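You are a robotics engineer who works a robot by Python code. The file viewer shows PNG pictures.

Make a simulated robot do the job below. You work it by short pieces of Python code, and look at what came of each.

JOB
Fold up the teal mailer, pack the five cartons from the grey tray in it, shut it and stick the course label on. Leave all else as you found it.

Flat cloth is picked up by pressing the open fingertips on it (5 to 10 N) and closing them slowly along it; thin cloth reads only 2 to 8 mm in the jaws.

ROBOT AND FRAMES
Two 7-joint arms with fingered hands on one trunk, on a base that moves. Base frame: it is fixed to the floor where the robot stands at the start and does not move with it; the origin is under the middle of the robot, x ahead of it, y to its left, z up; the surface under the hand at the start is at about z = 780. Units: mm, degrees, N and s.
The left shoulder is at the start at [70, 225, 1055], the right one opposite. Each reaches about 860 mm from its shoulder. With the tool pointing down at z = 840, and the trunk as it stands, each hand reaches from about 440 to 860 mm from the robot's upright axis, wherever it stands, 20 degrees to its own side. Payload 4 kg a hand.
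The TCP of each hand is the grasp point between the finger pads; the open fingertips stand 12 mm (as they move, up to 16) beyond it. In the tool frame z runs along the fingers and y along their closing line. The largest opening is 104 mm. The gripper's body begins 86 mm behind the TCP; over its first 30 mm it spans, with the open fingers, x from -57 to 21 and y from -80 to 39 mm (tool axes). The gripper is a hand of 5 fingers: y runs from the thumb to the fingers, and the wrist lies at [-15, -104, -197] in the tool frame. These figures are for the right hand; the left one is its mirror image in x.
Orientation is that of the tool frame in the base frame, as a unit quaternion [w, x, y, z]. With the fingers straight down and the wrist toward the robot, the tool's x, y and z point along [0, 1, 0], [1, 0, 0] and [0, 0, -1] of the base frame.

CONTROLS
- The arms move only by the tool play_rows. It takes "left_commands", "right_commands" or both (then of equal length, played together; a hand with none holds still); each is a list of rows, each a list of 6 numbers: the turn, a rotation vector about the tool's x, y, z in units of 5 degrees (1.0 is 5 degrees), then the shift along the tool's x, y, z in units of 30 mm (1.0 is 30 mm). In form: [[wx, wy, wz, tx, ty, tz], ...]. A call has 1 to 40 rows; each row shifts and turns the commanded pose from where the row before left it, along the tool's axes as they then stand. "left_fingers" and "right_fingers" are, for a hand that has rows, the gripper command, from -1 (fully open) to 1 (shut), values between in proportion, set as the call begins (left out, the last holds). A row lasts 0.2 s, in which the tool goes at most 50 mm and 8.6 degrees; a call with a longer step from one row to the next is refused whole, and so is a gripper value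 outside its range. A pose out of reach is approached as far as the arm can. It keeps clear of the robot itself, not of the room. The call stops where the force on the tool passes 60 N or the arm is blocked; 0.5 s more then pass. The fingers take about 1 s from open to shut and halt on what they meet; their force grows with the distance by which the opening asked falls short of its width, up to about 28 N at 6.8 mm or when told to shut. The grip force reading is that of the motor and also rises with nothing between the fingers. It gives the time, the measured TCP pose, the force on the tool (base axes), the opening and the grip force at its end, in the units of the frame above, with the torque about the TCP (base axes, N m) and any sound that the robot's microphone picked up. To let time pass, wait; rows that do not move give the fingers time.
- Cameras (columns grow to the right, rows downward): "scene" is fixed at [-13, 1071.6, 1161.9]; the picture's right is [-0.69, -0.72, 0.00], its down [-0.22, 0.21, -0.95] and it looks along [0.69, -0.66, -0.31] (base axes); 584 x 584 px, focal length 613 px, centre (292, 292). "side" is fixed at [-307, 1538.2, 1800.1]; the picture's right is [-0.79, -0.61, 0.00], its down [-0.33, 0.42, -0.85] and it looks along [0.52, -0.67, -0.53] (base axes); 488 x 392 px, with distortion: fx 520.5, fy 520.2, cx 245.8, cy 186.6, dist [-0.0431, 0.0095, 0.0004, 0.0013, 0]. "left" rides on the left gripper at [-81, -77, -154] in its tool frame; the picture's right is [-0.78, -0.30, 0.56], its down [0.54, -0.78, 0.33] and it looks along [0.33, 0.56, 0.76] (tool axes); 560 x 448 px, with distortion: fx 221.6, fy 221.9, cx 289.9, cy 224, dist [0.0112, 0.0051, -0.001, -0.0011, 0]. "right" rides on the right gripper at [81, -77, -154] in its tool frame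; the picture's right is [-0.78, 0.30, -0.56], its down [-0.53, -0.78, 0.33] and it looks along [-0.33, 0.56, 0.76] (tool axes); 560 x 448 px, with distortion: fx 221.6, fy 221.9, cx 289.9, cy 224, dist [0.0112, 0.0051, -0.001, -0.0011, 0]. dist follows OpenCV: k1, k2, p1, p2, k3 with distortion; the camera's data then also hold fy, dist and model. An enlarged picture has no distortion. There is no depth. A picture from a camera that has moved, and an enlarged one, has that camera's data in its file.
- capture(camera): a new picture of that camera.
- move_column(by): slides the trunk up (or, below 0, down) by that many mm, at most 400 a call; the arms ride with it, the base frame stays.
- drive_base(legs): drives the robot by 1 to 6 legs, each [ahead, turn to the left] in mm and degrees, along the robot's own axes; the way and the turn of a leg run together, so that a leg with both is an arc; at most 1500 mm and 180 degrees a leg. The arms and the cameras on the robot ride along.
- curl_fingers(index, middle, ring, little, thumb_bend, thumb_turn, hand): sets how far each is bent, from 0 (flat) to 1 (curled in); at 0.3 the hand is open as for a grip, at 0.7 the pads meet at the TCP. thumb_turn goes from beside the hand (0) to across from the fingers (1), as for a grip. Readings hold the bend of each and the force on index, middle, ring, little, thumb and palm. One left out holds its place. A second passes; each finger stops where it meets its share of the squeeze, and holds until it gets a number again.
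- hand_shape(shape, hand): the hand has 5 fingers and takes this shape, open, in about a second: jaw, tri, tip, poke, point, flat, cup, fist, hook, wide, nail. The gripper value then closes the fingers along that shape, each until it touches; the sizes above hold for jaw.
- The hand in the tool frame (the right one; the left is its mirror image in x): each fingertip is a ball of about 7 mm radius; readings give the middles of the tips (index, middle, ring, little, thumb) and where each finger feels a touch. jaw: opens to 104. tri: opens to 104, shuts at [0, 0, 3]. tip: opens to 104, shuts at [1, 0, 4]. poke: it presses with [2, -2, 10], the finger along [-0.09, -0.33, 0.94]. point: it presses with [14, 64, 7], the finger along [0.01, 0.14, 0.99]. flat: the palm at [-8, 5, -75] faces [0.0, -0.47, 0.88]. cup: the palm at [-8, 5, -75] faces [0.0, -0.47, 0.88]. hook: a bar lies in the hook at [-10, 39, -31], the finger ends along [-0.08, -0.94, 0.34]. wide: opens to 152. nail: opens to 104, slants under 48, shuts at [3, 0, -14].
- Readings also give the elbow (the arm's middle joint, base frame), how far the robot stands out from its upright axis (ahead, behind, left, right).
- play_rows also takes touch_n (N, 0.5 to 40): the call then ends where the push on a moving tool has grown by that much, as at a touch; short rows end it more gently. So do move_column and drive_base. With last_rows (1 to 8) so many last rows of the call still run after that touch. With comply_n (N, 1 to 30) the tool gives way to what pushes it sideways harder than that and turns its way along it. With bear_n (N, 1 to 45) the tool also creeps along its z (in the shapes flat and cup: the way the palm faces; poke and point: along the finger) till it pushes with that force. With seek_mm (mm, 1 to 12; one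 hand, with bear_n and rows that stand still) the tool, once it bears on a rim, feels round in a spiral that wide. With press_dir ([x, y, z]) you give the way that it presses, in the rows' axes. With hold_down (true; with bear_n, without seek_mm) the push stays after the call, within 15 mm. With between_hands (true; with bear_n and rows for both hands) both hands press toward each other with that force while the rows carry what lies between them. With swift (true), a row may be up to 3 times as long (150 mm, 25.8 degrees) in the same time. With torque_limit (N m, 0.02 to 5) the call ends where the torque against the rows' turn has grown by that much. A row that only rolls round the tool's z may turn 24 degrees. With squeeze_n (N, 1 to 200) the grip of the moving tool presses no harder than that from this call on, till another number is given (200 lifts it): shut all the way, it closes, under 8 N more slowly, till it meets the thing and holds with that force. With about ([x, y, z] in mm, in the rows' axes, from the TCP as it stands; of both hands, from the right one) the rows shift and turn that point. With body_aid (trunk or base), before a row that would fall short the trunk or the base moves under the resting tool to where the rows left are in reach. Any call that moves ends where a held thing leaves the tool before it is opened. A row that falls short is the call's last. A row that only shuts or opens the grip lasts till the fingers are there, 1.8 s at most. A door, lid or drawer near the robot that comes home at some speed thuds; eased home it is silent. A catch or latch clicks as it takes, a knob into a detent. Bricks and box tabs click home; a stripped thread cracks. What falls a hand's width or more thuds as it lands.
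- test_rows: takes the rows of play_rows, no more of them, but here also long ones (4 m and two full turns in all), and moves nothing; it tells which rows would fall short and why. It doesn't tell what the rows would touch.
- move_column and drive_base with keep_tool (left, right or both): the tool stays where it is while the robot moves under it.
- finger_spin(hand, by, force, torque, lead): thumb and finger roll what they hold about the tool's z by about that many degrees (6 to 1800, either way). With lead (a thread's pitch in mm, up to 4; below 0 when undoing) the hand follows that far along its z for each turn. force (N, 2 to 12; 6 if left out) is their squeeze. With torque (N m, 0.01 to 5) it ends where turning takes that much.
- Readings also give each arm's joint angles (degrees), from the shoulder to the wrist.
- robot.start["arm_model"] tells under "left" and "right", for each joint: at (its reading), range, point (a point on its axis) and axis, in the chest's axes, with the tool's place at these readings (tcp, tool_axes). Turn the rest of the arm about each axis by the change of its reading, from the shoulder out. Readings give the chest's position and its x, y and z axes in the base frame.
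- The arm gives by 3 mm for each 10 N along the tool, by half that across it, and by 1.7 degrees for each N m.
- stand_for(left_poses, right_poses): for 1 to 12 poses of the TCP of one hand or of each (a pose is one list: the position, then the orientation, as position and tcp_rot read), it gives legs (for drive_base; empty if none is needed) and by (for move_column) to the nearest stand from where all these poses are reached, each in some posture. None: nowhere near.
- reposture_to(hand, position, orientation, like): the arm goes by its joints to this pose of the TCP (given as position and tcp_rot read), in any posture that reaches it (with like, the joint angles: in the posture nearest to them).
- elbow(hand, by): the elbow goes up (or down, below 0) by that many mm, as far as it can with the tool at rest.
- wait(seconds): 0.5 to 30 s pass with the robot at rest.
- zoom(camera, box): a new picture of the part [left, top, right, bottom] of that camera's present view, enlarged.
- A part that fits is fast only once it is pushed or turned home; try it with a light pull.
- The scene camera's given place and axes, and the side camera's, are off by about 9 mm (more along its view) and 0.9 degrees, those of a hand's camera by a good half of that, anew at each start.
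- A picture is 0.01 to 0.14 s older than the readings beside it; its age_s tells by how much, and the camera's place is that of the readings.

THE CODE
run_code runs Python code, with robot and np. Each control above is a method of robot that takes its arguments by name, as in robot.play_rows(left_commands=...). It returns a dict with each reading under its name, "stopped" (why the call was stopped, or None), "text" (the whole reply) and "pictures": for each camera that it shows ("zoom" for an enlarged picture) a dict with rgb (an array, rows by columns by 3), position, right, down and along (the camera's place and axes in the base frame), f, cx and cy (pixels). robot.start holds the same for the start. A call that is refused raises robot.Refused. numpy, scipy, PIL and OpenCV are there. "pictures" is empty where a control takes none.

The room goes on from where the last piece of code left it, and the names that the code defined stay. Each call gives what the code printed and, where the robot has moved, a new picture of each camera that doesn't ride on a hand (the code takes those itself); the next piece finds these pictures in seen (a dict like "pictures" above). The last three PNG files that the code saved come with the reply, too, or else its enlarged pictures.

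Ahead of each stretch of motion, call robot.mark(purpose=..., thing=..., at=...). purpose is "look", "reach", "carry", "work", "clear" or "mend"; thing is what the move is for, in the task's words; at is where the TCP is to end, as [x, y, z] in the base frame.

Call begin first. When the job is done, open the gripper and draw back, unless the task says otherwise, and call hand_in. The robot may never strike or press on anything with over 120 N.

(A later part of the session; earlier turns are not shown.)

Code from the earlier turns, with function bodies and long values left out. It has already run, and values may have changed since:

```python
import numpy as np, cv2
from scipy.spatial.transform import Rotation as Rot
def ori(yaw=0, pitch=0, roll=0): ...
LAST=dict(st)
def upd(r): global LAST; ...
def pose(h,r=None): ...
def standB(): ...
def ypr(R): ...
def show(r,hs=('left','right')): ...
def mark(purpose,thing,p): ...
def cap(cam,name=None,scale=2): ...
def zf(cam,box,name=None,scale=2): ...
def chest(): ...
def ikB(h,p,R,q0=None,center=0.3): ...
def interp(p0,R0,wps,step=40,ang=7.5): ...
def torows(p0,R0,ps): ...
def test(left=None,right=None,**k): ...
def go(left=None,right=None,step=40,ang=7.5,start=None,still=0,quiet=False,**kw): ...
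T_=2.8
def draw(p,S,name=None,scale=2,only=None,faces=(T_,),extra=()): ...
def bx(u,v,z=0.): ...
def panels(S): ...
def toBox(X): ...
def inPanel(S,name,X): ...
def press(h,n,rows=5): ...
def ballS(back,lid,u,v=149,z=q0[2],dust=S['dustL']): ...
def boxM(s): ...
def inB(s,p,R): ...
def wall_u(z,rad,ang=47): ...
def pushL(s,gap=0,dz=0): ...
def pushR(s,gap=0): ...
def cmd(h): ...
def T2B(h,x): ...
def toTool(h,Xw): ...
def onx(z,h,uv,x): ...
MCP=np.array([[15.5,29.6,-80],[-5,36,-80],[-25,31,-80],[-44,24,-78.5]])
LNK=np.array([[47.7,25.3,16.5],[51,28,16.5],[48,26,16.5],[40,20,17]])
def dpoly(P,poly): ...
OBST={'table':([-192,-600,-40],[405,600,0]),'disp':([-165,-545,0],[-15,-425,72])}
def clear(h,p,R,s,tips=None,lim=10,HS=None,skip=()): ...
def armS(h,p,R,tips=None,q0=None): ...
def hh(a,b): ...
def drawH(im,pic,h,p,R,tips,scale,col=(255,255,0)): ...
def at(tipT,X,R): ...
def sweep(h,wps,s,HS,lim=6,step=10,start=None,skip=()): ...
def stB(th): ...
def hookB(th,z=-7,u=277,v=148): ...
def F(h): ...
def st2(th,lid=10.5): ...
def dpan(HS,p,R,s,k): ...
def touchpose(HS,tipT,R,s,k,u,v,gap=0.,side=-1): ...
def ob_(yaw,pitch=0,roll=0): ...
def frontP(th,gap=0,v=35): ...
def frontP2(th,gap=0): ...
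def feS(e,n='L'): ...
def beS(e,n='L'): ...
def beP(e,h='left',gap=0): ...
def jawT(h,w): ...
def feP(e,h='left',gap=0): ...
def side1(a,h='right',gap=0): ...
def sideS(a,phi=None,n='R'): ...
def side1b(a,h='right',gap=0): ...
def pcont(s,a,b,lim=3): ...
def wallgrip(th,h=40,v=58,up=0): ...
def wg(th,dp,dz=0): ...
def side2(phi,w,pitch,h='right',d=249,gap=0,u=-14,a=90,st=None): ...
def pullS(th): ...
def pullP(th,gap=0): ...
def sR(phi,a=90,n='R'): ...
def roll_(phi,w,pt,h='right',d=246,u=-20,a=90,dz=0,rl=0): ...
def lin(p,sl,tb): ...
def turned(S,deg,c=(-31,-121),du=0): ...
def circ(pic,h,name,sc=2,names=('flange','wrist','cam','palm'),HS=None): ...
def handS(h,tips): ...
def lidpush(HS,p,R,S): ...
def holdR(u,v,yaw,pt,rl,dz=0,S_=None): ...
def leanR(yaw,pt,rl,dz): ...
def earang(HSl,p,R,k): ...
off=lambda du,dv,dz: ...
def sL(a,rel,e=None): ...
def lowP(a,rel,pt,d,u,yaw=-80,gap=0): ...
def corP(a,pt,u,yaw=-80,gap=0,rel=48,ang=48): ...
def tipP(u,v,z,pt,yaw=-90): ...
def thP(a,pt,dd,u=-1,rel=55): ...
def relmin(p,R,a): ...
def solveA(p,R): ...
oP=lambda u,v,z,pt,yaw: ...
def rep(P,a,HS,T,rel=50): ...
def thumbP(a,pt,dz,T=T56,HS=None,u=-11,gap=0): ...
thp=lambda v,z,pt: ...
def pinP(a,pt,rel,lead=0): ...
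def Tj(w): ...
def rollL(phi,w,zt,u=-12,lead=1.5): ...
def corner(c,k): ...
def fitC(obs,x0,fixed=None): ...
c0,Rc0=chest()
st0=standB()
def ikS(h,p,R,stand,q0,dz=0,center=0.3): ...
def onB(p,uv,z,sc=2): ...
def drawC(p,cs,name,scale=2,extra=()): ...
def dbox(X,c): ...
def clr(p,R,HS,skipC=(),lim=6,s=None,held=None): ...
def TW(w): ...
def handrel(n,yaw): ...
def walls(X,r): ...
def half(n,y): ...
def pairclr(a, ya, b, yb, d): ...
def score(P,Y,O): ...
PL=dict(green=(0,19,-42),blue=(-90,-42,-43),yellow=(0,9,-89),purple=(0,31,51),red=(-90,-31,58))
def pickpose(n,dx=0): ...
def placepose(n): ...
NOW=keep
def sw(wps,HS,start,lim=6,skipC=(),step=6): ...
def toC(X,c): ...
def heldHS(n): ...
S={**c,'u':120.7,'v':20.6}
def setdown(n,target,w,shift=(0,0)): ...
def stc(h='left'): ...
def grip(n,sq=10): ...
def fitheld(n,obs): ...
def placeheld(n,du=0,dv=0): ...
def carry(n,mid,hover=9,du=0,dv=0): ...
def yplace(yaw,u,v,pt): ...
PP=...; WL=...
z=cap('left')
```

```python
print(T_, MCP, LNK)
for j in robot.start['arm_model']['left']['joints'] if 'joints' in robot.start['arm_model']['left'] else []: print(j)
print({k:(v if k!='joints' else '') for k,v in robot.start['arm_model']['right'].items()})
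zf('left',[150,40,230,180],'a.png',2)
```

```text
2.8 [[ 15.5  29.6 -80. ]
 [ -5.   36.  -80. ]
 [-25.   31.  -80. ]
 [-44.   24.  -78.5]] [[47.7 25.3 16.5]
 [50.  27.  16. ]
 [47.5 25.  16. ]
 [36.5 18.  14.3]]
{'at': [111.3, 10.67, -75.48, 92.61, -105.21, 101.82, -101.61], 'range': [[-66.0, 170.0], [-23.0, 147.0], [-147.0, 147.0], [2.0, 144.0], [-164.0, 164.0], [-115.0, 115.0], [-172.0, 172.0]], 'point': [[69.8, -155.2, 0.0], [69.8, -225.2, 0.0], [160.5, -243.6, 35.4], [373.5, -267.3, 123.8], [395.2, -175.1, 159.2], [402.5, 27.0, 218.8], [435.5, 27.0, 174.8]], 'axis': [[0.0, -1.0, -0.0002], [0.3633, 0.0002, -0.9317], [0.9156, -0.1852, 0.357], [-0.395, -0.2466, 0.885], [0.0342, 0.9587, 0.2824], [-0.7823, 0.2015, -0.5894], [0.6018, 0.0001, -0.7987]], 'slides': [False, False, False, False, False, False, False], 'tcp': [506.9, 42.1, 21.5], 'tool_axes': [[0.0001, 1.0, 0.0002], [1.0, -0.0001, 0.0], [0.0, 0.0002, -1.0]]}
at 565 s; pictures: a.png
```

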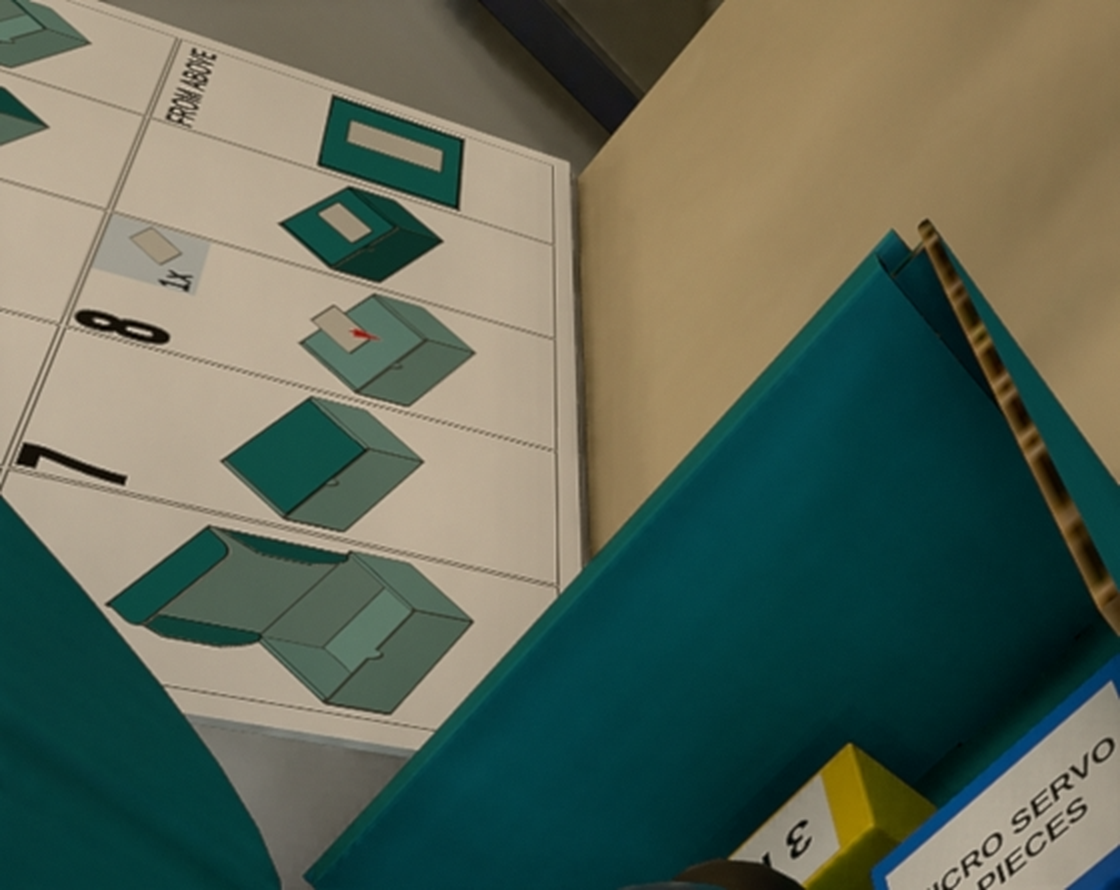

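```python
N,C,r=handS('left',TW(40)); m=[i for i,n in enumerate(N) if n[0]=='m']; i=m[np.argmax(C[m,1]+r[m])]; print('knuckle',C[i],r[i])
def TWh(h,w): return TW(w)*([1,1,1] if h=='left' else [-1,1,1])
def LP(s,a,n,v,k='lid'): return (panels(s)[k][0]@[152.2+a,v,1.4+n,1])[:3]
def beta(s,b): return {**s,'lid':180-b-s['back']}
def fpose(h,s,a0,d0,gam,dl,eps=0):
    sg=1 if h=='left' else -1; k='dustL' if sg>0 else 'dustR'; M=panels(s)[k][0]; U,V,Z=M[:3,:3].T
    z=-(np.cos(np.radians(gam))*U+np.sin(np.radians(gam))*sg*V); y=-Z; R=np.c_[np.cross(y,z),y,z]@Rot.from_euler('x',dl,degrees=True).as_matrix()
    R=Rot.from_rotvec(U*sg*np.radians(eps)).as_matrix()@R
    return at([0,0,3.5],(M@[152.2+a0,sg*(114.5+d0),1.4,1])[:3],R)
def bodies(h,p,R,tips,q0):
    N,C,r=handS(h,tips); q,e,a,pts=ikB(h,p,R,q0,center=0.1); F=np.linspace(pts[5],pts[3],8)
    return N+['fore']*8,np.r_[p+C@R.T,F],np.r_[r,[42]*8],q,e,pts
def gapLR(A,B_):
    d=np.linalg.norm(A[1][:,None]-B_[1][None],axis=2)-A[2][:,None]-B_[2][None]; i,j=np.unravel_index(d.argmin(),d.shape); return round(d.min()),A[0][i],B_[0][j]
qL,qR=LAST['left_joint angles'],LAST['right_joint angles']
for b,th,gam,dl in [(77,0,35,0),(80,30,35,4),(82,60,35,9),(82,96,35,15),(60,96,35,15),(42,96,35,15),(42,96,28,15)]:
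    s={**beta(S,b),'dustL':th,'dustR':th,'tuck':54}; o=[]
    for h,q0 in (('left',qL),('right',qR)):
        P=fpose(h,s,118,32,gam,dl); A=bodies(h,*P,TWh(h,3),q0); o.append(A)
        if h=='left': qL=A[3]; cc={k:v for k,v in clear(h,*P,s,tips=TWh(h,3),lim=12).items() if 'dust' not in k or k[0]=='t'}; PLf=P
        else: qR=A[3]
    print(b,th,gam,'TCP',toBox(PLf[0]).round(),'gap',gapLR(*o),'\n   L',o[0][3].round(),round(o[0][4],1),o[0][5][3].round(),'R',o[1][3].round(),round(o[1][4],1),o[1][5][3].round(),'\n   ',cc)
```

```text
knuckle [  8.3  47.9 -31.5] 8.5
77 0 35 TCP [ 62. 149. 190.] gap (269, 'iT', 'iT') 
   L [ 55.  46. -45. 100.  56. -52.  55.] 0.0 [-205.  465.  211.] R [ 58.  42. -46.  93.  64. -51.  43.] 0.0 [-178. -424.  213.] 
    {'tT>dustL': -0.2, 't2>dustL': 1.4}
80 30 35 TCP [ 51. 144. 188.] gap (221, 'cam', 'cam') 
   L [ 53.  40. -45. 110.  29. -74.  93.] 0.0 [-192.  439.  190.] R [ 56.  39. -46. 105.  34. -68.  87.] 0.0 [-174. -409.  197.] 
    {'tT>dustL': -0.3, 't2>dustL': 0.7}
82 60 35 TCP [ 43. 132. 188.] gap (152, 'cam', 'cam') 
   L [  55.   28.  -46.  110.   15. -100.  116.] 0.0 [-157.  379.  175.] R [ 57.  28. -48. 107.  19. -94. 113.] 0.0 [-146. -356.  183.] 
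    {'t2>dustL': -0.4, 'tT>dustL': -0.4}
82 96 35 TCP [ 38. 112. 187.] gap (12, 'fore', 'fore') 
   L [  40.  -15.  -18.   99.  -43. -109.  105.] 0.0 [-188.  143.  106.] R [  73.   21.  -69.   98.   27. -112.  157.] 0.0 [ -98. -314.  253.] 
    {'t2>dustL': -2.7, 'tT>dustL': -0.7, 't1>tuck': 10.1}
60 96 35 TCP [ -1. 112. 160.] gap (12, 'fore', 'fore') 
   L [ 20.  -9. -29. 114. -51. -90. 122.] 0.0 [-280.  178.   36.] R [  43.   18.  -55.  114.  -20. -106.  150.] 0.2 [-178. -302.  109.] 
    {'t2>dustL': -2.7, 'tT>dustL': -0.7, 't1>tuck': 10.1}
42 96 35 TCP [-24. 112. 128.] gap (12, 'fore', 'fore') 
   L [  6.  -3. -33. 112. -67. -71. 147.] 0.0 [-353.  208.   11.] R [ 17.  12. -45. 113. -53. -80. 154.] 0.1 [-292. -268.   29.] 
    {'t2>dustL': -2.7, 'tT>dustL': -0.7, 'l3>stL': 4.7, 'lT>stL': 4.7, 'l2>stL': 5.6, 'l3>outL': 6.0, 'lT>inL': 6.1, 'lT>outL': 6.3, 'l2>outL': 6.4, 'l3>inL': 6.9, 'l2>inL': 9.2, 'l3>feL': 9.6, 'lT>feL': 9.7, 't1>tuck': 10.1, 'l1>outL': 10.2, 'l2>feL': 10.3, 'l1>stL': 10.3}
42 96 28 TCP [-24. 112. 128.] gap (17, 'fore', 'fore') 
   L [  8.  -5. -32. 115. -61. -75. 137.] 0.0 [-345.  195.   14.] R [ 12.   2. -35. 115. -51. -76. 139.] 0.0 [-317. -217.   17.] 
    {'t2>dustL': -2.5, 'tT>dustL': -0.7, 't1>tuck': 1.2, 'lT>stL': 7.1, 'l3>stL': 7.7, 'lT>inL': 8.5, 'lT>outL': 8.7, 'l2>stL': 8.9, 'l3>outL': 9.1, 'l3>inL': 9.7, 'l2>outL': 9.9, 'lT>feL': 12.0}
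at 565 s; pictures: none, as the robot has not moved
```

```python
print(st0,c0,standB(),chest()[0])
seqF=[(77,0,35,0),(80,30,35,4),(82,60,35,9),(80,96,35,15),(60,96,33,15),(42,96,30,15)]
dz0=chest()[0][2]-c0[2]
for su in (-475,-550,-600,-640):
  for dz in (0,80,150):
    out=[]; qq={'left':np.array([55,46,-45,100,56,-52,55.]),'right':np.array([58,42,-46,93,64,-51,43.])}
    for b,th,gam,dl in seqF:
        s={**beta(S,b),'dustL':th,'dustR':th}; row=[]
        for h in ('left','right'):
            P=fpose(h,s,118,32,gam,dl); q,e,a,pts=ikS(h,*P,(su,11,0.6),qq[h],dz=dz0+dz,center=0.1); qq[h]=q; row.append((q,e,pts[3]))
        out.append('q4 %d/%d q6 %d/%d q7 %d el(%d,%d,%d)%s'%(row[0][0][3],row[1][0][3],row[0][0][5],row[1][0][5],row[0][0][6],*row[0][2],' FAIL' if max(row[0][1],row[1][1])>1 else ''))
    print(su,dz); print('   '+' | '.join([out[0],out[3],out[5]]))
```

```text
[-722.4    4.5    0.6] [-726.     5.3  336.4] [-475.4   11.     0.6] [-474.5    9.6  336.3]
-475 0
   q4 99/92 q6 -52/-50 q7 54 el(-205,464,212) | q4 100/99 q6 -108/-112 q7 107 el(-193,155,101) | q4 113/113 q6 -75/-84 q7 140 el(-344,205,14)
-475 80
   q4 96/89 q6 -42/-41 q7 53 el(-223,460,261) | q4 97/97 q6 -106/-103 q7 124 el(-209,217,155) | q4 103/104 q6 -68/-61 q7 154 el(-371,217,88)
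-475 150
   q4 91/83 q6 -34/-33 q7 51 el(-234,451,306) | q4 93/92 q6 -94/-91 q7 125 el(-251,198,199) | q4 91/92 q6 -61/-53 q7 167 el(-384,212,157)
-550 0
   q4 79/69 q6 -49/-48 q7 42 el(-235,421,223) | q4 81/80 q6 -108/-103 q7 133 el(-196,252,177) | q4 98/99 q6 -76/-71 q7 146 el(-344,226,38)
-550 80
   q4 76/66 q6 -40/-41 q7 39 el(-249,417,270) | q4 79/78 q6 -98/-94 q7 130 el(-236,224,200) | q4 89/90 q6 -65/-59 q7 157 el(-378,212,104)
-550 150
   q4 70/60 q6 -31/-33 q7 34 el(-257,408,319) | q4 73/73 q6 -88/-84 q7 131 el(-266,204,241) | q4 77/78 q6 -57/-50 q7 168 el(-394,195,171)
-600 0
   q4 62/49 q6 -46/-47 q7 31 el(-256,383,238) | q4 65/65 q6 -99/-94 q7 135 el(-229,240,211) | q4 87/88 q6 -73/-68 q7 150 el(-354,226,60)
-600 80
   q4 58/45 q6 -38/-41 q7 26 el(-266,378,286) | q4 63/62 q6 -91/-86 q7 134 el(-256,221,240) | q4 78/78 q6 -64/-57 q7 160 el(-383,210,124)
-600 150
   q4 51/35 q6 -30/-36 q7 17 el(-271,364,335) | q4 57/56 q6 -81/-77 q7 136 el(-277,203,283) | q4 65/66 q6 -42/-46 q7 169 el(-417,126,198)
-640 0
   q4 44/19 q6 -44/-47 q7 18 el(-271,342,261) | q4 49/48 q6 -90/-84 q7 137 el(-257,224,249) | q4 77/78 q6 -71/-65 q7 155 el(-363,226,83)
-640 80
   q4 39/9 q6 -37/-41 q7 10 el(-277,332,309) FAIL | q4 46/45 q6 -82/-77 q7 138 el(-273,211,285) | q4 67/68 q6 -62/-55 q7 165 el(-386,208,147)
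-640 150
   q4 27/5 q6 -31/-38 q7 -6 el(-276,305,363) FAIL | q4 38/5 q6 -73/-55 q7 142 el(-285,194,333) FAIL | q4 56/5 q6 -37/-48 q7 169 el(-418,127,217) FAIL
at 565 s; pictures: none, as the robot has not moved
```

```python
def handS2(h,tips):
    N,C,r=handS(h,tips); C=C.copy()
    for i,n in enumerate(N):
        if n[0] in 'imr' and n[1] in '123' and len(n)==2: C[i,1]+=3.6*np.clip(1-abs(C[i,2]+32)/45,0,1)
    return N,C,r
def axes(s,k='lid'): return panels(s)[k][0][:3,:3].T   # a, v, n
def support(s,a,v,w=40,psi=35,gam=82,lead=4):
    R=fpose('left',{**s,'dustL':psi},100,30,gam,0)[1]; N,C,r=handS2('left',TWh('left',w)); n=axes(s)[2]
    X=C@R.T; g=X@n-r; i=g.argmin(); return LP(s,a,1.4+r[i]-lead,v)-X[i],R
def RT(s): return ori(s['yaw']+18,20)
def pushT(s,phi,rr,v,lead=0,w=104):
    X=LP({**s,'tuck':phi},159.3+rr,-8.4+lead,v,'tuck'); return at(TWh('right',w)[0],X,RT(s))
def planT(s):
    ph=[0,12,24,36,48,60,72,84,96,108]; rr=np.interp(ph,[0,30,108],[53,48,50])
    R_=[pushT(s,p,r,22,lead=min(p,20)/20*3) for p,r in zip(ph,rr)]
    L_=[support(s,np.interp(p,[0,60,108],[141,128,106]),24) for p in ph]
    return ph,L_,R_
V={**S,'u':S['u']+105,'z':-85.}
ph,L_,R_=planT(V); qL,qR=np.array(LAST['left_joint angles']),np.array(LAST['right_joint angles'])
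OB_=dict(OBST); OBST.clear()
for p,l,r_ in zip(ph,L_,R_):
    s={**V,'tuck':p}; A=bodies('left',*l,TWh('left',40),qL); B_=bodies('right',*r_,TWh('right',104),qR); qL,qR=A[3],B_[3]
    if p in (0,48,84,108): print(p,gapLR(A,B_),qL.round(),round(A[4]),qR.round(),round(B_[4]),'\n   L',{k:v for k,v in clear('left',*l,s,HS=handS2('left',TWh('left',40)),lim=14).items() if 'lid' not in k or k[0] not in 'imrl'},'\n   R',clear('right',*r_,s,HS=handS2('right',TWh('right',104)),lim=5))
def planF(s,b0,gam=33,dl=12,eps=-8,a0=118,d0=31):
    out=[]
    for th,b in [(0,b0),(24,b0+4),(48,85),(72,86),(96,85),(96,70),(96,56),(96,42)]:
        ss={**beta(s,b),'dustL':th,'dustR':th,'tuck':54}; f=th/96
        out.append((ss,[fpose(h,ss,a0,d0,gam,dl*f,eps*f*f) for h in ('left','right')]))
    return out
F_=planF(V,77)
for ss,(l,r_) in F_[3:]:
    A=bodies('left',*l,TWh('left',3),qL); B_=bodies('right',*r_,TWh('right',3),qR); qL,qR=A[3],B_[3]
    print(ss['dustL'],round(180-ss['back']-ss['lid']),gapLR(A,B_),qL.round(),qR.round(),{k:v for k,v in clear('left',*l,ss,tips=TWh('left',3),lim=8).items() if 'dust' not in k or k[0]=='t'})
OBST.update(OB_)
seqL=[L_[0],L_[5],L_[-1]]+[f[1][0] for f in F_]; seqR=[R_[0],R_[5],R_[-1]]+[f[1][1] for f in F_]
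def longtest(L,R_):
    a={'left_commands':torows(*pose('left'),L),'right_commands':torows(*pose('right'),R_)}; print(robot.test_rows(**a)['text'])
longtest(seqL,seqR)
```

```text
code213:20: RuntimeWarning: invalid value encountered in scalar power
  T=jawT('left',w); T[:,2]-=3.2*np.sin(np.pi*min(w,104)/104)**.7; return T
Traceback (most recent call last):
  File "code248", line 22, in <module>
    s={**V,'tuck':p}; A=bodies('left',*l,TWh('left',40),qL); B_=bodies('right',*r_,TWh('right',104),qR); qL,qR=A[3],B_[3]
                                                                ~~~~~~^^^^^^^^^^^^^^^^^^^^^^^^^^^^^^^^^
  File "code246", line 11, in bodies
    N,C,r=handS(h,tips); q,e,a,pts=ikB(h,p,R,q0,center=0.1); F=np.linspace(pts[5],pts[3],8)
          ~~~~~^^^^^^^^
  File "code154", line 3, in handS
    N,C,r=_hS(h,tips); r=r.copy()
          ~~~^^^^^^^^
  File "code65", line 11, in handS
    a=0. if D>=L.sum() else brentq(lambda a:abs(ch(a)[-1])-D,0,2.1)
                            ~~~~~~^^^^^^^^^^^^^^^^^^^^^^^^^^^^^^^^^
ValueError: The function value at x=0.0 is NaN; solver cannot continue.
at 565 s; pictures: none, as the robot has not moved
```

```python
OBST.update(OB_)
def TW(w):
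    T=jawT('left',w); T[:,2]-=3.2*abs(np.sin(np.pi*min(w,104)/104))**.7; return T
ph,L_,R_=planT(V); qL,qR=np.array(LAST['left_joint angles']),np.array(LAST['right_joint angles'])
OBST.clear()
try:
    for p,l,r_ in zip(ph,L_,R_):
        s={**V,'tuck':p}; A=bodies('left',*l,TWh('left',40),qL); B_=bodies('right',*r_,TWh('right',104),qR); qL,qR=A[3],B_[3]
        if p in (0,48,84,108): print(p,gapLR(A,B_),qL.round(),round(A[4]),qR.round(),round(B_[4]),'\n   L',{k:v for k,v in clear('left',*l,s,HS=handS2('left',TWh('left',40)),lim=14).items() if 'lid' not in k or k[0] not in 'imrl'},'\n   R',clear('right',*r_,s,HS=handS2('right',TWh('right',104)),lim=5))
    def planF(s,b0,gam=33,dl=12,eps=-8,a0=118,d0=31):
        out=[]
        for th,b in [(0,b0),(24,b0+4),(48,85),(72,86),(96,85),(96,70),(96,56),(96,42)]:
            ss={**beta(s,b),'dustL':th,'dustR':th,'tuck':54}; f=th/96
            out.append((ss,[fpose(h,ss,a0,d0,gam,dl*f,eps*f*f) for h in ('left','right')]))
        return out
    F_=planF(V,77)
    for ss,(l,r_) in F_[3:]:
        A=bodies('left',*l,TWh('left',3),qL); B_=bodies('right',*r_,TWh('right',3),qR); qL,qR=A[3],B_[3]
        print(ss['dustL'],round(180-ss['back']-ss['lid']),gapLR(A,B_),qL.round(),qR.round(),{k:v for k,v in clear('left',*l,ss,tips=TWh('left',3),lim=8).items() if 'dust' not in k or k[0]=='t'})
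finally: OBST.update(OB_)
seqL=[L_[0],L_[5],L_[-1]]+[f[1][0] for f in F_]; seqR=[R_[0],R_[5],R_[-1]]+[f[1][1] for f in F_]
def longtest(L,R_):
    a={'left_commands':torows(*pose('left'),L),'right_commands':torows(*pose('right'),R_)}; print(robot.test_rows(**a)['text'])
longtest(seqL,seqR)
```

```text
0 (36, 't2', 'tT') [ 37.  12. -47.  76. 120.  25.  -7.] 0 [ 67.  16. -57.  84.  31. -64.  36.] 0 
   L {'i2>tuck': -1.6, 'i3>tuck': -1.6, 'iT>tuck': 1.0, 'i1>tuck': 5.5, 'm1>tuck': 7.0, 'm2>tuck': 7.0, 'm3>tuck': 11.1} 
   R {'i3>tuck': -1.2, 'i2>tuck': -0.7, 'iT>tuck': 0.0}
48 (33, 'i1', 'iT') [ 36.  11. -46.  73. 115.  24.  -4.] 0 [ 65.  21. -62.  93.  29. -65.  44.] 0 
   L {'i2>tuck': 3.7, 'i1>tuck': 3.8, 'i3>tuck': 4.1, 'iT>tuck': 8.1} 
   R {'iT>tuck': -3.0, 'mT>tuck': -1.1, 'i3>tuck': 1.7, 'rT>tuck': 4.8}
84 (29, 'i1', 'iT') [ 35.  10. -44.  70. 108.  22.   2.] 0 [ 63.  22. -65.  95.  26. -63.  47.] 0 
   L {'palm>tuck': -1.9, 'i1>tuck': 1.3, 'i2>tuck': 9.7} 
   R {'mT>tuck': -4.6, 'iT>tuck': -3.0, 'rT>tuck': -1.1, 'm3>tuck': 2.0, 'i3>tuck': 3.5}
108 (22, 't2', 'mT') [ 35.   9. -43.  68. 102.  21.   7.] 0 [ 61.  22. -66.  93.  24. -60.  47.] 0 
   L {'palm>tuck': -11.1, 'i1>tuck': -10.6, 'm1>tuck': 9.8, 't2>tuck': 10.4, 'i2>tuck': 13.0} 
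   R {'mT>tuck': -6.7, 'rT>tuck': -5.7, 'iT>tuck': -3.0, 'm3>tuck': -1.3, 'r3>tuck': 0.2, 'i3>tuck': 3.4}
72 86 (119, 'cam', 'cam') [ 46. -13.  -5.  74. 151.  80. -96.] [ 56.  10. -40.  70.   5. -81. 105.] {'t2>dustL': -1.4, 'tT>dustL': -0.6}
96 85 (27, 'fore', 'fore') [ 49. -18.  -5.  66. 138.  85. -74.] [ 57.   1. -38.  64.  -6. -90. 121.] {'t2>dustL': -3.2, 'tT>dustL': -0.9, 't1>tuck': 7.7}
96 70 (27, 'fore', 'fore') [ 34. -13. -15.  81. 136.  77. -63.] [ 42.   4. -37.  81. -21. -83. 129.] {'t2>dustL': -3.2, 'tT>dustL': -0.9, 't1>tuck': 7.7}
96 56 (27, 'fore', 'fore') [ 24.  -7. -24.  86. 128.  67. -46.] [ 29.   3. -34.  86. -40. -69. 138.] {'t2>dustL': -3.2, 'tT>dustL': -0.9, 't1>tuck': 7.7}
96 42 (27, 'fore', 'fore') [ 19.  -2. -30.  82. 112.  60. -21.] [ 19.  -0. -29.  82. -64. -53. 157.] {'t2>dustL': -3.2, 'tT>dustL': -0.9, 't1>tuck': 7.7, 'lT>stL': 7.7}
Traceback (most recent call last):
  File "code249", line 24, in <module>
    longtest(seqL,seqR)
    ~~~~~~~~^^^^^^^^^^^
  File "code249", line 23, in longtest
    a={'left_commands':torows(*pose('left'),L),'right_commands':torows(*pose('right'),R_)}; print(robot.test_rows(**a)['text'])
                               ~~~~^^^^^^^^
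  File "code14", line 6, in pose
    r=r or LAST; return B(r[h+'_position']), RB.T@qR(r[h+'_tcp_rot'])
                                                  ~~^^^^^^^^^^^^^^^^^
TypeError: 'numpy.ndarray' object is not callable
at 565 s; pictures: none, as the robot has not moved
```

```python
def qR(q): return Rot.from_quat([q[1],q[2],q[3],q[0]]).as_matrix()
print(pose('left')[0],ypr(pose('left')[1]),pose('right')[0],ypr(pose('right')[1]))
try: longtest(seqL,seqR)
except Exception as e: print(e)
```

```text
[83.  76.3 19. ] [-87.7   1.4   0.2] [ -19.2 -245.6  152.6] [59.5  7.5  0.6]
left hand would fall short: row 5, 6, 7, 8, 9, 10, 11 (row 5: joint 3, 5 at its end (1 is at the shoulder); short by 5.0 mm and 15.0 degrees; another posture of the arm reaches the last pose; with body_aid the robot looks for a place from which the rows are in reach)
left fingertips at the last pose, as now bent (base frame): [[779.0, 712.0, 827.0], [776.0, 712.0, 810.0], [770.0, 713.0, 795.0], [756.0, 715.0, 782.0], [774.0, 633.0, 822.0]]
right fingertips at the last pose, as now bent (base frame): [[830.0, 432.0, 828.0], [828.0, 431.0, 812.0], [822.0, 427.0, 795.0], [809.0, 420.0, 783.0], [808.0, 476.0, 823.0]]
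at 565 s; pictures: scene, side
```

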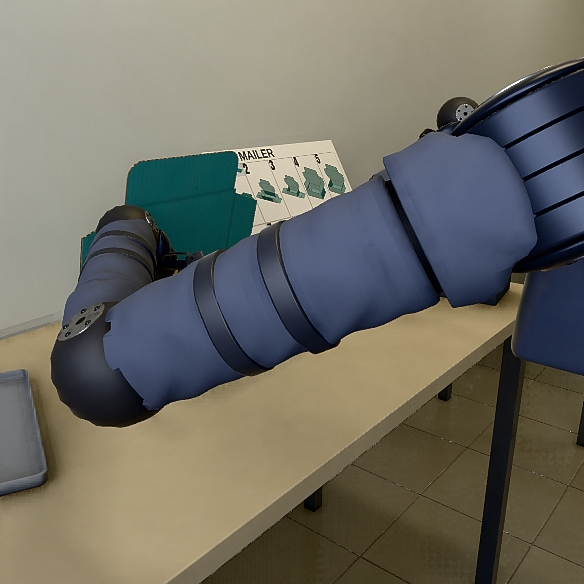

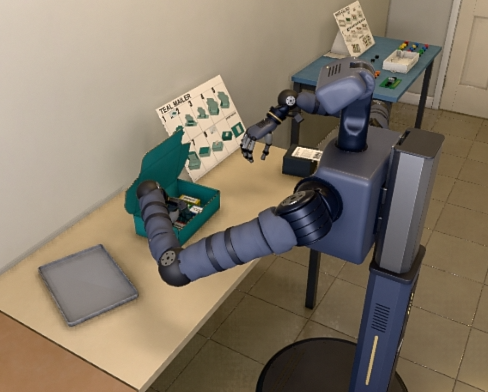

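```python
def planT(s,psi=25,gam=70):
    ph=[0,12,24,36,48,60,72,84,96,108]; rr=np.interp(ph,[0,30,108],[53,48,50])
    R_=[pushT(s,p,r,20,lead=np.interp(p,[0,20,60,108],[0,3,2,-1])) for p,r in zip(ph,rr)]
    L_=[support(s,np.interp(p,[0,36,72,108],[134,124,106,76]),22,psi=psi,gam=gam) for p in ph]
    return ph,L_,R_
def lt(L,R_):
    a={'left_commands':torows(*pose('left'),L),'right_commands':torows(*pose('right'),R_)}; t=robot.test_rows(**a)['text']; return t.split('\nleft fingertips')[0]
for psi,gam in [(35,70),(25,70),(25,60),(15,70),(15,60),(35,55)]:
    ph,L_,R_=planT(V,psi,gam); q=np.array(LAST['left_joint angles']); out=[]
    for P in interp(*pose('left'),[L_[0]],20,5): q=ikB('left',*P,q,center=0.02)[0]
    q1=ikB('left',*L_[-1],q,center=0.02)[0]
    OBST.clear()
    for p,l in zip(ph,L_):
        c_=clear('left',*l,{**V,'tuck':p},HS=handS2('left',TWh('left',40)),lim=30); t_=[(v,k) for k,v in c_.items() if 'tuck' in k]; out.append(min(t_)[0] if t_ else 30)
    c_=clear('left',*L_[0],V,HS=handS2('left',TWh('left',40)),lim=3); c2=clear('left',*L_[-1],{**V,'tuck':108},HS=handS2('left',TWh('left',40)),lim=15)
    OBST.update(OB_)
    print(psi,gam,q.round(),q1.round(),out,c_,{k:v for k,v in c2.items() if 'lid' not in k})
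    print('    ',lt([L_[0],L_[5],L_[-1]]+[f[1][0] for f in F_],[R_[0],R_[5],R_[-1]]+[f[1][1] for f in F_]))
```

```text
35 70 [ 25. -19.  -3.  80.   4. -20.  55.] [ 26. -15.  -5.  68.   7.  -9.  56.] [-0.6, 0.8, 2.2, 3.8, 7.6, 11.1, 5.5, 3.8, 1.6, -1.5] {'m2>lid': -4.0, 'm3>lid': -4.0, 'i2>lid': -3.7, 'i3>lid': -3.7, 'iT>lid': -1.5, 'm1>lid': -0.9, 'i2>tuck': -0.6, 'i3>tuck': 0.9, 'r2>lid': 1.3, 'r3>lid': 1.3, 'mT>lid': 1.6, 'i1>tuck': 2.3, 'i1>lid': 2.8} {'palm>tuck': -1.5, 'i1>tuck': 6.5}
     left hand would fall short: row 5, 6, 7, 8, 9, 10, 11 (row 5: joint 3, 5 at its end (1 is at the shoulder); short by 4.0 mm and 15.0 degrees; another posture of the arm reaches the last pose; with body_aid the robot looks for a place from which the rows are in reach)
25 70 [ 28.  -9. -12.  76.  21. -21.  49.] [ 31.  -4. -19.  63.  30.  -8.  48.] [2.8, 4.9, 7.3, 10.0, 14.9, 16.7, 13.3, 13.4, 10.9, 7.8] {'m1>lid': -4.0, 'm2>lid': -4.0, 'm3>lid': -2.6, 'i2>lid': -1.7, 'i3>lid': -1.7, 'i1>lid': 0.4, 'r2>lid': 1.1, 'r3>lid': 1.1, 'r1>lid': 2.0, 'i1>tuck': 2.8, 'i2>tuck': 2.8} {'palm>tuck': 7.8}
     every row is in reach
25 60 [ 30.  -7. -17.  79.   4. -31.  64.] [ 31.  -6. -18.  67.   5. -20.  65.] [2.4, 4.8, 7.1, 9.2, 12.2, 9.3, 5.9, 6.2, 3.5, -0.0] {'m1>lid': -4.0, 'm2>lid': -4.0, 'i2>lid': -2.1, 'i3>lid': -2.1, 'm3>lid': -1.7, 'i1>lid': -0.9, 'i1>tuck': 2.4, 'i2>tuck': 2.4, 'r2>lid': 2.8} {'palm>tuck': -0.0, 'i1>tuck': 13.8}
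     every row is in reach
15 70 [ 33.   5. -25.  75.  43. -20.  45.] [ 39.  11. -43.  62.  64.  -4.  39.] [3.6, 5.6, 8.0, 10.6, 14.9, 14.2, 11.7, 12.9, 11.1, 7.9] {'m1>lid': -4.0, 'm2>lid': -4.0, 'r1>lid': 0.6, 'r2>lid': 0.6, 'i1>lid': 1.5, 'i2>lid': 1.5, 'm3>lid': 1.9} {'palm>tuck': 7.9}
     every row is in reach
15 60 [ 34.   5. -26.  78.  25. -30.  57.] [ 36.   6. -31.  67.  31. -19.  53.] [3.6, 5.8, 7.7, 9.7, 9.7, 7.4, 4.7, 5.5, 2.1, 0.2] {'m1>lid': -4.0, 'm2>lid': -4.0, 'i1>lid': 0.7, 'i2>lid': 0.7, 'r1>lid': 1.3, 'r2>lid': 1.3, 'm3>lid': 2.4} {'palm>tuck': 0.2, 'i1>tuck': 14.9}
     every row is in reach
35 55 [ 28. -11. -14.  81. -16. -37.  78.] [ 29. -10. -14.  71. -20. -27.  83.] [3.8, 6.2, 8.5, 10.5, 13.1, 8.9, 4.7, 3.6, 0.2, -2.8] {'i2>lid': -4.0, 'i3>lid': -4.0, 'm2>lid': -1.7, 'm3>lid': -1.7, 'iT>lid': -0.6, 'm1>lid': -0.6, 'i1>lid': -0.0} {'palm>tuck': -2.8, 'i1>tuck': 10.6}
     every row is in reach
at 565 s; pictures: scene, side
```

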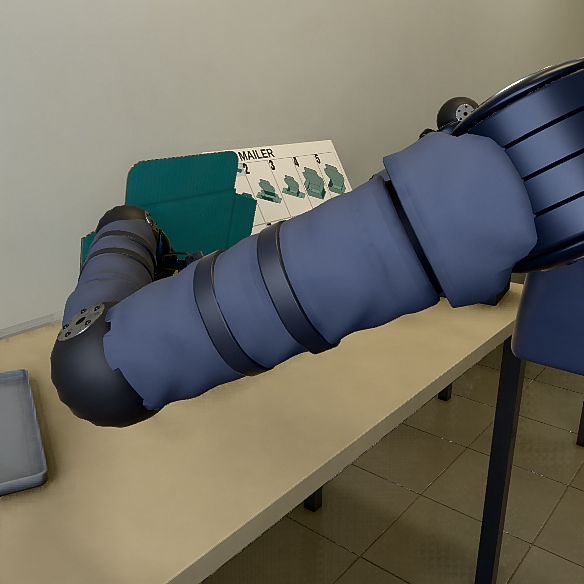

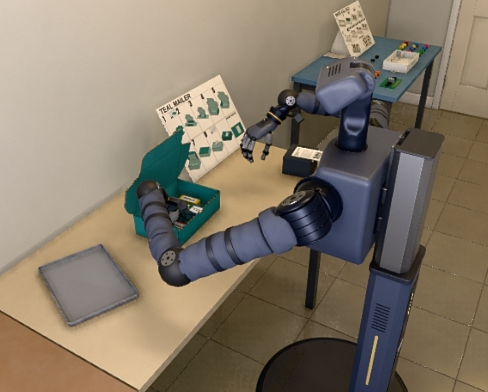

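```python
for su in (-560,-580,-600):
  for dz in (0,85):
    q=np.array([58,42,-46,93,64,-51,43.]); print(su,dz)
    for nm,P in [('K0',(bx(-50,-30,160),ob_(20,-15))),('K1',(bx(-25,-30,105),ob_(20,8))),('mid',(np.array([-120,-330,150.]),ori(10,45))),('pre',(np.array([-200,-521,85.]),ori(8,75))),('pick',(np.array([-152,-514,73.]),ori(8,75))),('lift',(np.array([-152,-480,130.]),ori(8,72))),('place',(bx(-48,0,100),ob_(0,66))),('press',(bx(45,0,84),ob_(0,25)))]:
        q,e,a,pts=ikS('right',*P,(su,11,.6),q,dz=dz0+dz,center=0.1); print('   ',nm,q.round(),round(e),'el',pts[3].round(),'wr',pts[5].round())
```

```text
-560 0
    K0 [ 84.  14. -71.  68.  68. -84.  28.] 0 el [-168. -273.  309.] wr [ 34. -46. 377.]
    K1 [ 73.  25. -74.  85.  46. -61.  40.] 0 el [-194. -329.  252.] wr [-16. -77. 286.]
    mid [ 52. 105. -89. 138. -55. -36. 133.] 0 el [-542. -537.  379.] wr [-327. -382.  216.]
    pre [ -48.   97.  -35.   99.  -89. -105.  169.] 16 el [-455. -541.  344.] wr [-418. -533.   36.]
    pick [  2.  90. -71.  97. -93. -90. 169.] 14 el [-481. -543.  317.] wr [-370. -525.   27.]
    lift [ -2. 101. -67. 110. -90. -88. 169.] 8 el [-479. -540.  379.] wr [-370. -506.   90.]
    place [ 29.  12. -57.  93. -69. -53.  89.] 0 el [-324. -266.   56.] wr [-148.  -11.   85.]
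    press [ 52.   4. -50.  73.  -3. -62.  50.] 0 el [-221. -219.  146.] wr [-10.  -3. 218.]
-560 85
    K0 [ 75.  14. -72.  68.  61. -78.  28.] 0 el [-176. -273.  344.] wr [ 34. -46. 377.]
    K1 [ 64.  23. -74.  81.  38. -54.  40.] 0 el [-209. -320.  288.] wr [-16. -77. 286.]
    mid [ 13.  95. -66. 129. -68. -49. 140.] 0 el [-482. -543.  431.] wr [-327. -382.  216.]
    pre [  26.   82. -107.   85.  -93. -102.  169.] 16 el [-465. -536.  358.] wr [-418. -538.   51.]
    pick [  27.   79. -101.   82.  -92.  -95.  169.] 16 el [-454. -532.  344.] wr [-370. -534.   45.]
    lift [  70.   85. -144.   96.  -91.  -93.  169.] 7 el [-454. -540.  391.] wr [-371. -508.   94.]
    place [  52.   15. -100.   78.  -54.  -79.  118.] 0 el [-236. -276.  221.] wr [-148.  -12.   85.]
    press [ 65.  10. -86.  64.   5. -52.  82.] 0 el [-193. -246.  284.] wr [-10.  -3. 218.]
-580 0
    K0 [ 85.  12. -71.  61.  68. -83.  24.] 0 el [-185. -257.  312.] wr [ 34. -46. 377.]
    K1 [ 73.  22. -73.  80.  48. -59.  37.] 0 el [-209. -318.  253.] wr [-16. -77. 286.]
    mid [ 46. 102. -81. 136. -51. -36. 131.] 0 el [-543. -540.  374.] wr [-327. -382.  216.]
    pre [-40.  95. -38.  99. -90. -99. 169.] 16 el [-485. -542.  340.] wr [-418. -532.   37.]
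    pick [  76.   88. -144.   95.  -90.  -89.  169.] 14 el [-487. -542.  314.] wr [-370. -524.   27.]
    lift [  6.  99. -70. 108. -90. -83. 169.] 8 el [-505. -542.  368.] wr [-370. -505.   91.]
    place [ 34.  13. -60.  89. -67. -54.  93.] 0 el [-321. -269.   72.] wr [-148.  -12.   85.]
    press [ 57.   4. -54.  67.   0. -58.  53.] 0 el [-228. -219.  167.] wr [-10.  -3. 218.]
-580 85
    K0 [ 76.  12. -72.  61.  62. -76.  24.] 0 el [-192. -258.  349.] wr [ 34. -46. 377.]
    K1 [ 65.  21. -73.  75.  41. -52.  37.] 0 el [-223. -308.  292.] wr [-16. -77. 286.]
    mid [ 10.  92. -59. 127. -65. -46. 139.] 0 el [-498. -543.  419.] wr [-327. -382.  216.]
    pre [  23.   81. -101.   85.  -92.  -98.  169.] 15 el [-484. -535.  355.] wr [-419. -535.   51.]
    pick [ 26.  78. -97.  81. -92. -91. 169.] 16 el [-472. -531.  340.] wr [-371. -532.   46.]
    lift [  65.   84. -137.   95.  -90.  -90.  169.] 8 el [-469. -539.  387.] wr [-371. -506.   94.]
    place [ 52.  14. -98.  74. -55. -76. 120.] 0 el [-254. -269.  222.] wr [-148.  -12.   85.]
    press [ 66.   7. -85.  58.   6. -48.  80.] 0 el [-210. -231.  287.] wr [-10.  -3. 218.]
-600 0
    K0 [ 85.   8. -70.  53.  68. -81.  19.] 0 el [-202. -239.  317.] wr [ 34. -46. 377.]
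    K1 [ 74.  20. -73.  74.  49. -57.  33.] 0 el [-225. -305.  255.] wr [-16. -77. 286.]
    mid [ 43.  99. -75. 133. -47. -34. 129.] 0 el [-548. -542.  365.] wr [-327. -382.  216.]
    pre [-39.  94. -34.  98. -90. -95. 169.] 15 el [-509. -543.  334.] wr [-418. -530.   37.]
    pick [  54.   87. -118.   94.  -90.  -86.  169.] 14 el [-505. -541.  308.] wr [-371. -523.   28.]
    lift [ 15.  97. -74. 107. -90. -78. 169.] 7 el [-528. -543.  357.] wr [-370. -505.   92.]
    place [ 39.  13. -64.  84. -64. -56.  97.] 0 el [-320. -270.   89.] wr [-148.  -12.   85.]
    press [ 61.   4. -59.  60.   4. -54.  55.] 0 el [-236. -214.  188.] wr [-10.  -3. 218.]
-600 85
    K0 [ 77.   8. -71.  53.  63. -75.  19.] 0 el [-209. -239.  355.] wr [ 34. -46. 377.]
    K1 [ 66.  18. -73.  69.  43. -50.  33.] 0 el [-237. -295.  295.] wr [-16. -77. 286.]
    mid [  7.  90. -52. 124. -63. -42. 136.] 0 el [-514. -543.  405.] wr [-327. -382.  216.]
    pre [  41.   79. -119.   84.  -88.  -99.  169.] 15 el [-484. -533.  355.] wr [-420. -533.   51.]
    pick [  39.   76. -111.   80.  -87.  -92.  169.] 14 el [-472. -528.  339.] wr [-374. -528.   45.]
    lift [  55.   83. -122.   94.  -90.  -86.  169.] 8 el [-489. -538.  380.] wr [-371. -505.   95.]
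    place [ 51.  12. -93.  69. -58. -70. 120.] 0 el [-279. -262.  214.] wr [-148.  -12.   85.]
    press [ 65.   4. -82.  50.   6. -44.  77.] 0 el [-230. -212.  287.] wr [-10.  -3. 218.]
at 565 s; pictures: none, as the robot has not moved
```

```python
p,R=pose('left')
sw([(p+[0,0,88],R),(p+[-105,-1,88],R)],handS2('left',LAST['left_fingertips']),(p,R),lim=6)
mark('clear','red carton',p+[-105,-1,88])
r=upd(robot.move_column(by=88)); show(r)
if pose('left')[0][2]>102:
    r=upd(robot.drive_base(legs=[[-105,0]])); show(r)
ps_=zf('side',[110,120,240,260]); draw(ps_,S,'a.png',only=['base','front','back','lid','tuck','dustL','dustR','stL','stR'])
pr_=cap('right'); draw(pr_,S,'c.png',only=['base','front','back','lid','tuck','dustL','dustR','stL','stR'])
pl_=cap('left'); draw(pl_,S,'b.png',only=['base','front','back','lid','tuck','dustL','dustR','stL','stR'])
```

```text
sweep {'iT>red': (2.9, '1/33'), 'mT>red': (3.3, '1/33'), 'rT>red': (4.8, '1/33')}
t 567.1 stopped: None | stand [-475.4   11.     0.6] cz 1201.3
  left p [ 81.8  75.3 105.9] ypr [-87.7   1.4   0.2] F [-0.1  0.1  0.4] w 63.8 ff [0.0, 0.0, 0.0, 0.0, 0.0, 0.0] q [ 58.  28. -59.  80.  88. -71. -49.] el [-153.  376.  270.]
  right p [ -18.4 -247.   239.5] ypr [59.5  7.2  0.7] F [-0.2 -0.2  0. ] w 33.6 ff [0.0, 0.0, 0.1, 0.0, 0.0, 0.0] q [ 44.  76. -38. 118. 103. -60. -26.] el [-327. -532.  369.]
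t 568.9 stopped: None | stand [-578.2    9.4    0.6] cz 1201.9
  left p [-22.7  76.  106.9] ypr [-87.7   1.4   0.2] F [ 0.5  0.2 -0.3] w 63.8 ff [0.0, 0.0, 0.1, 0.1, 0.0, 0.0] q [ 58.  28. -59.  80.  88. -71. -49.] el [-258.  379.  271.]
  right p [-123.7 -247.9  240.6] ypr [59.4  7.2  0.7] F [ 0.7  0.4 -0.3] w 33.6 ff [0.0, 0.1, 0.1, 0.0, 0.0, 0.1] q [ 44.  76. -38. 118. 103. -60. -26.] el [-432. -533.  367.]
at 569 s; pictures: scene, side, a.png, c.png, b.png
```

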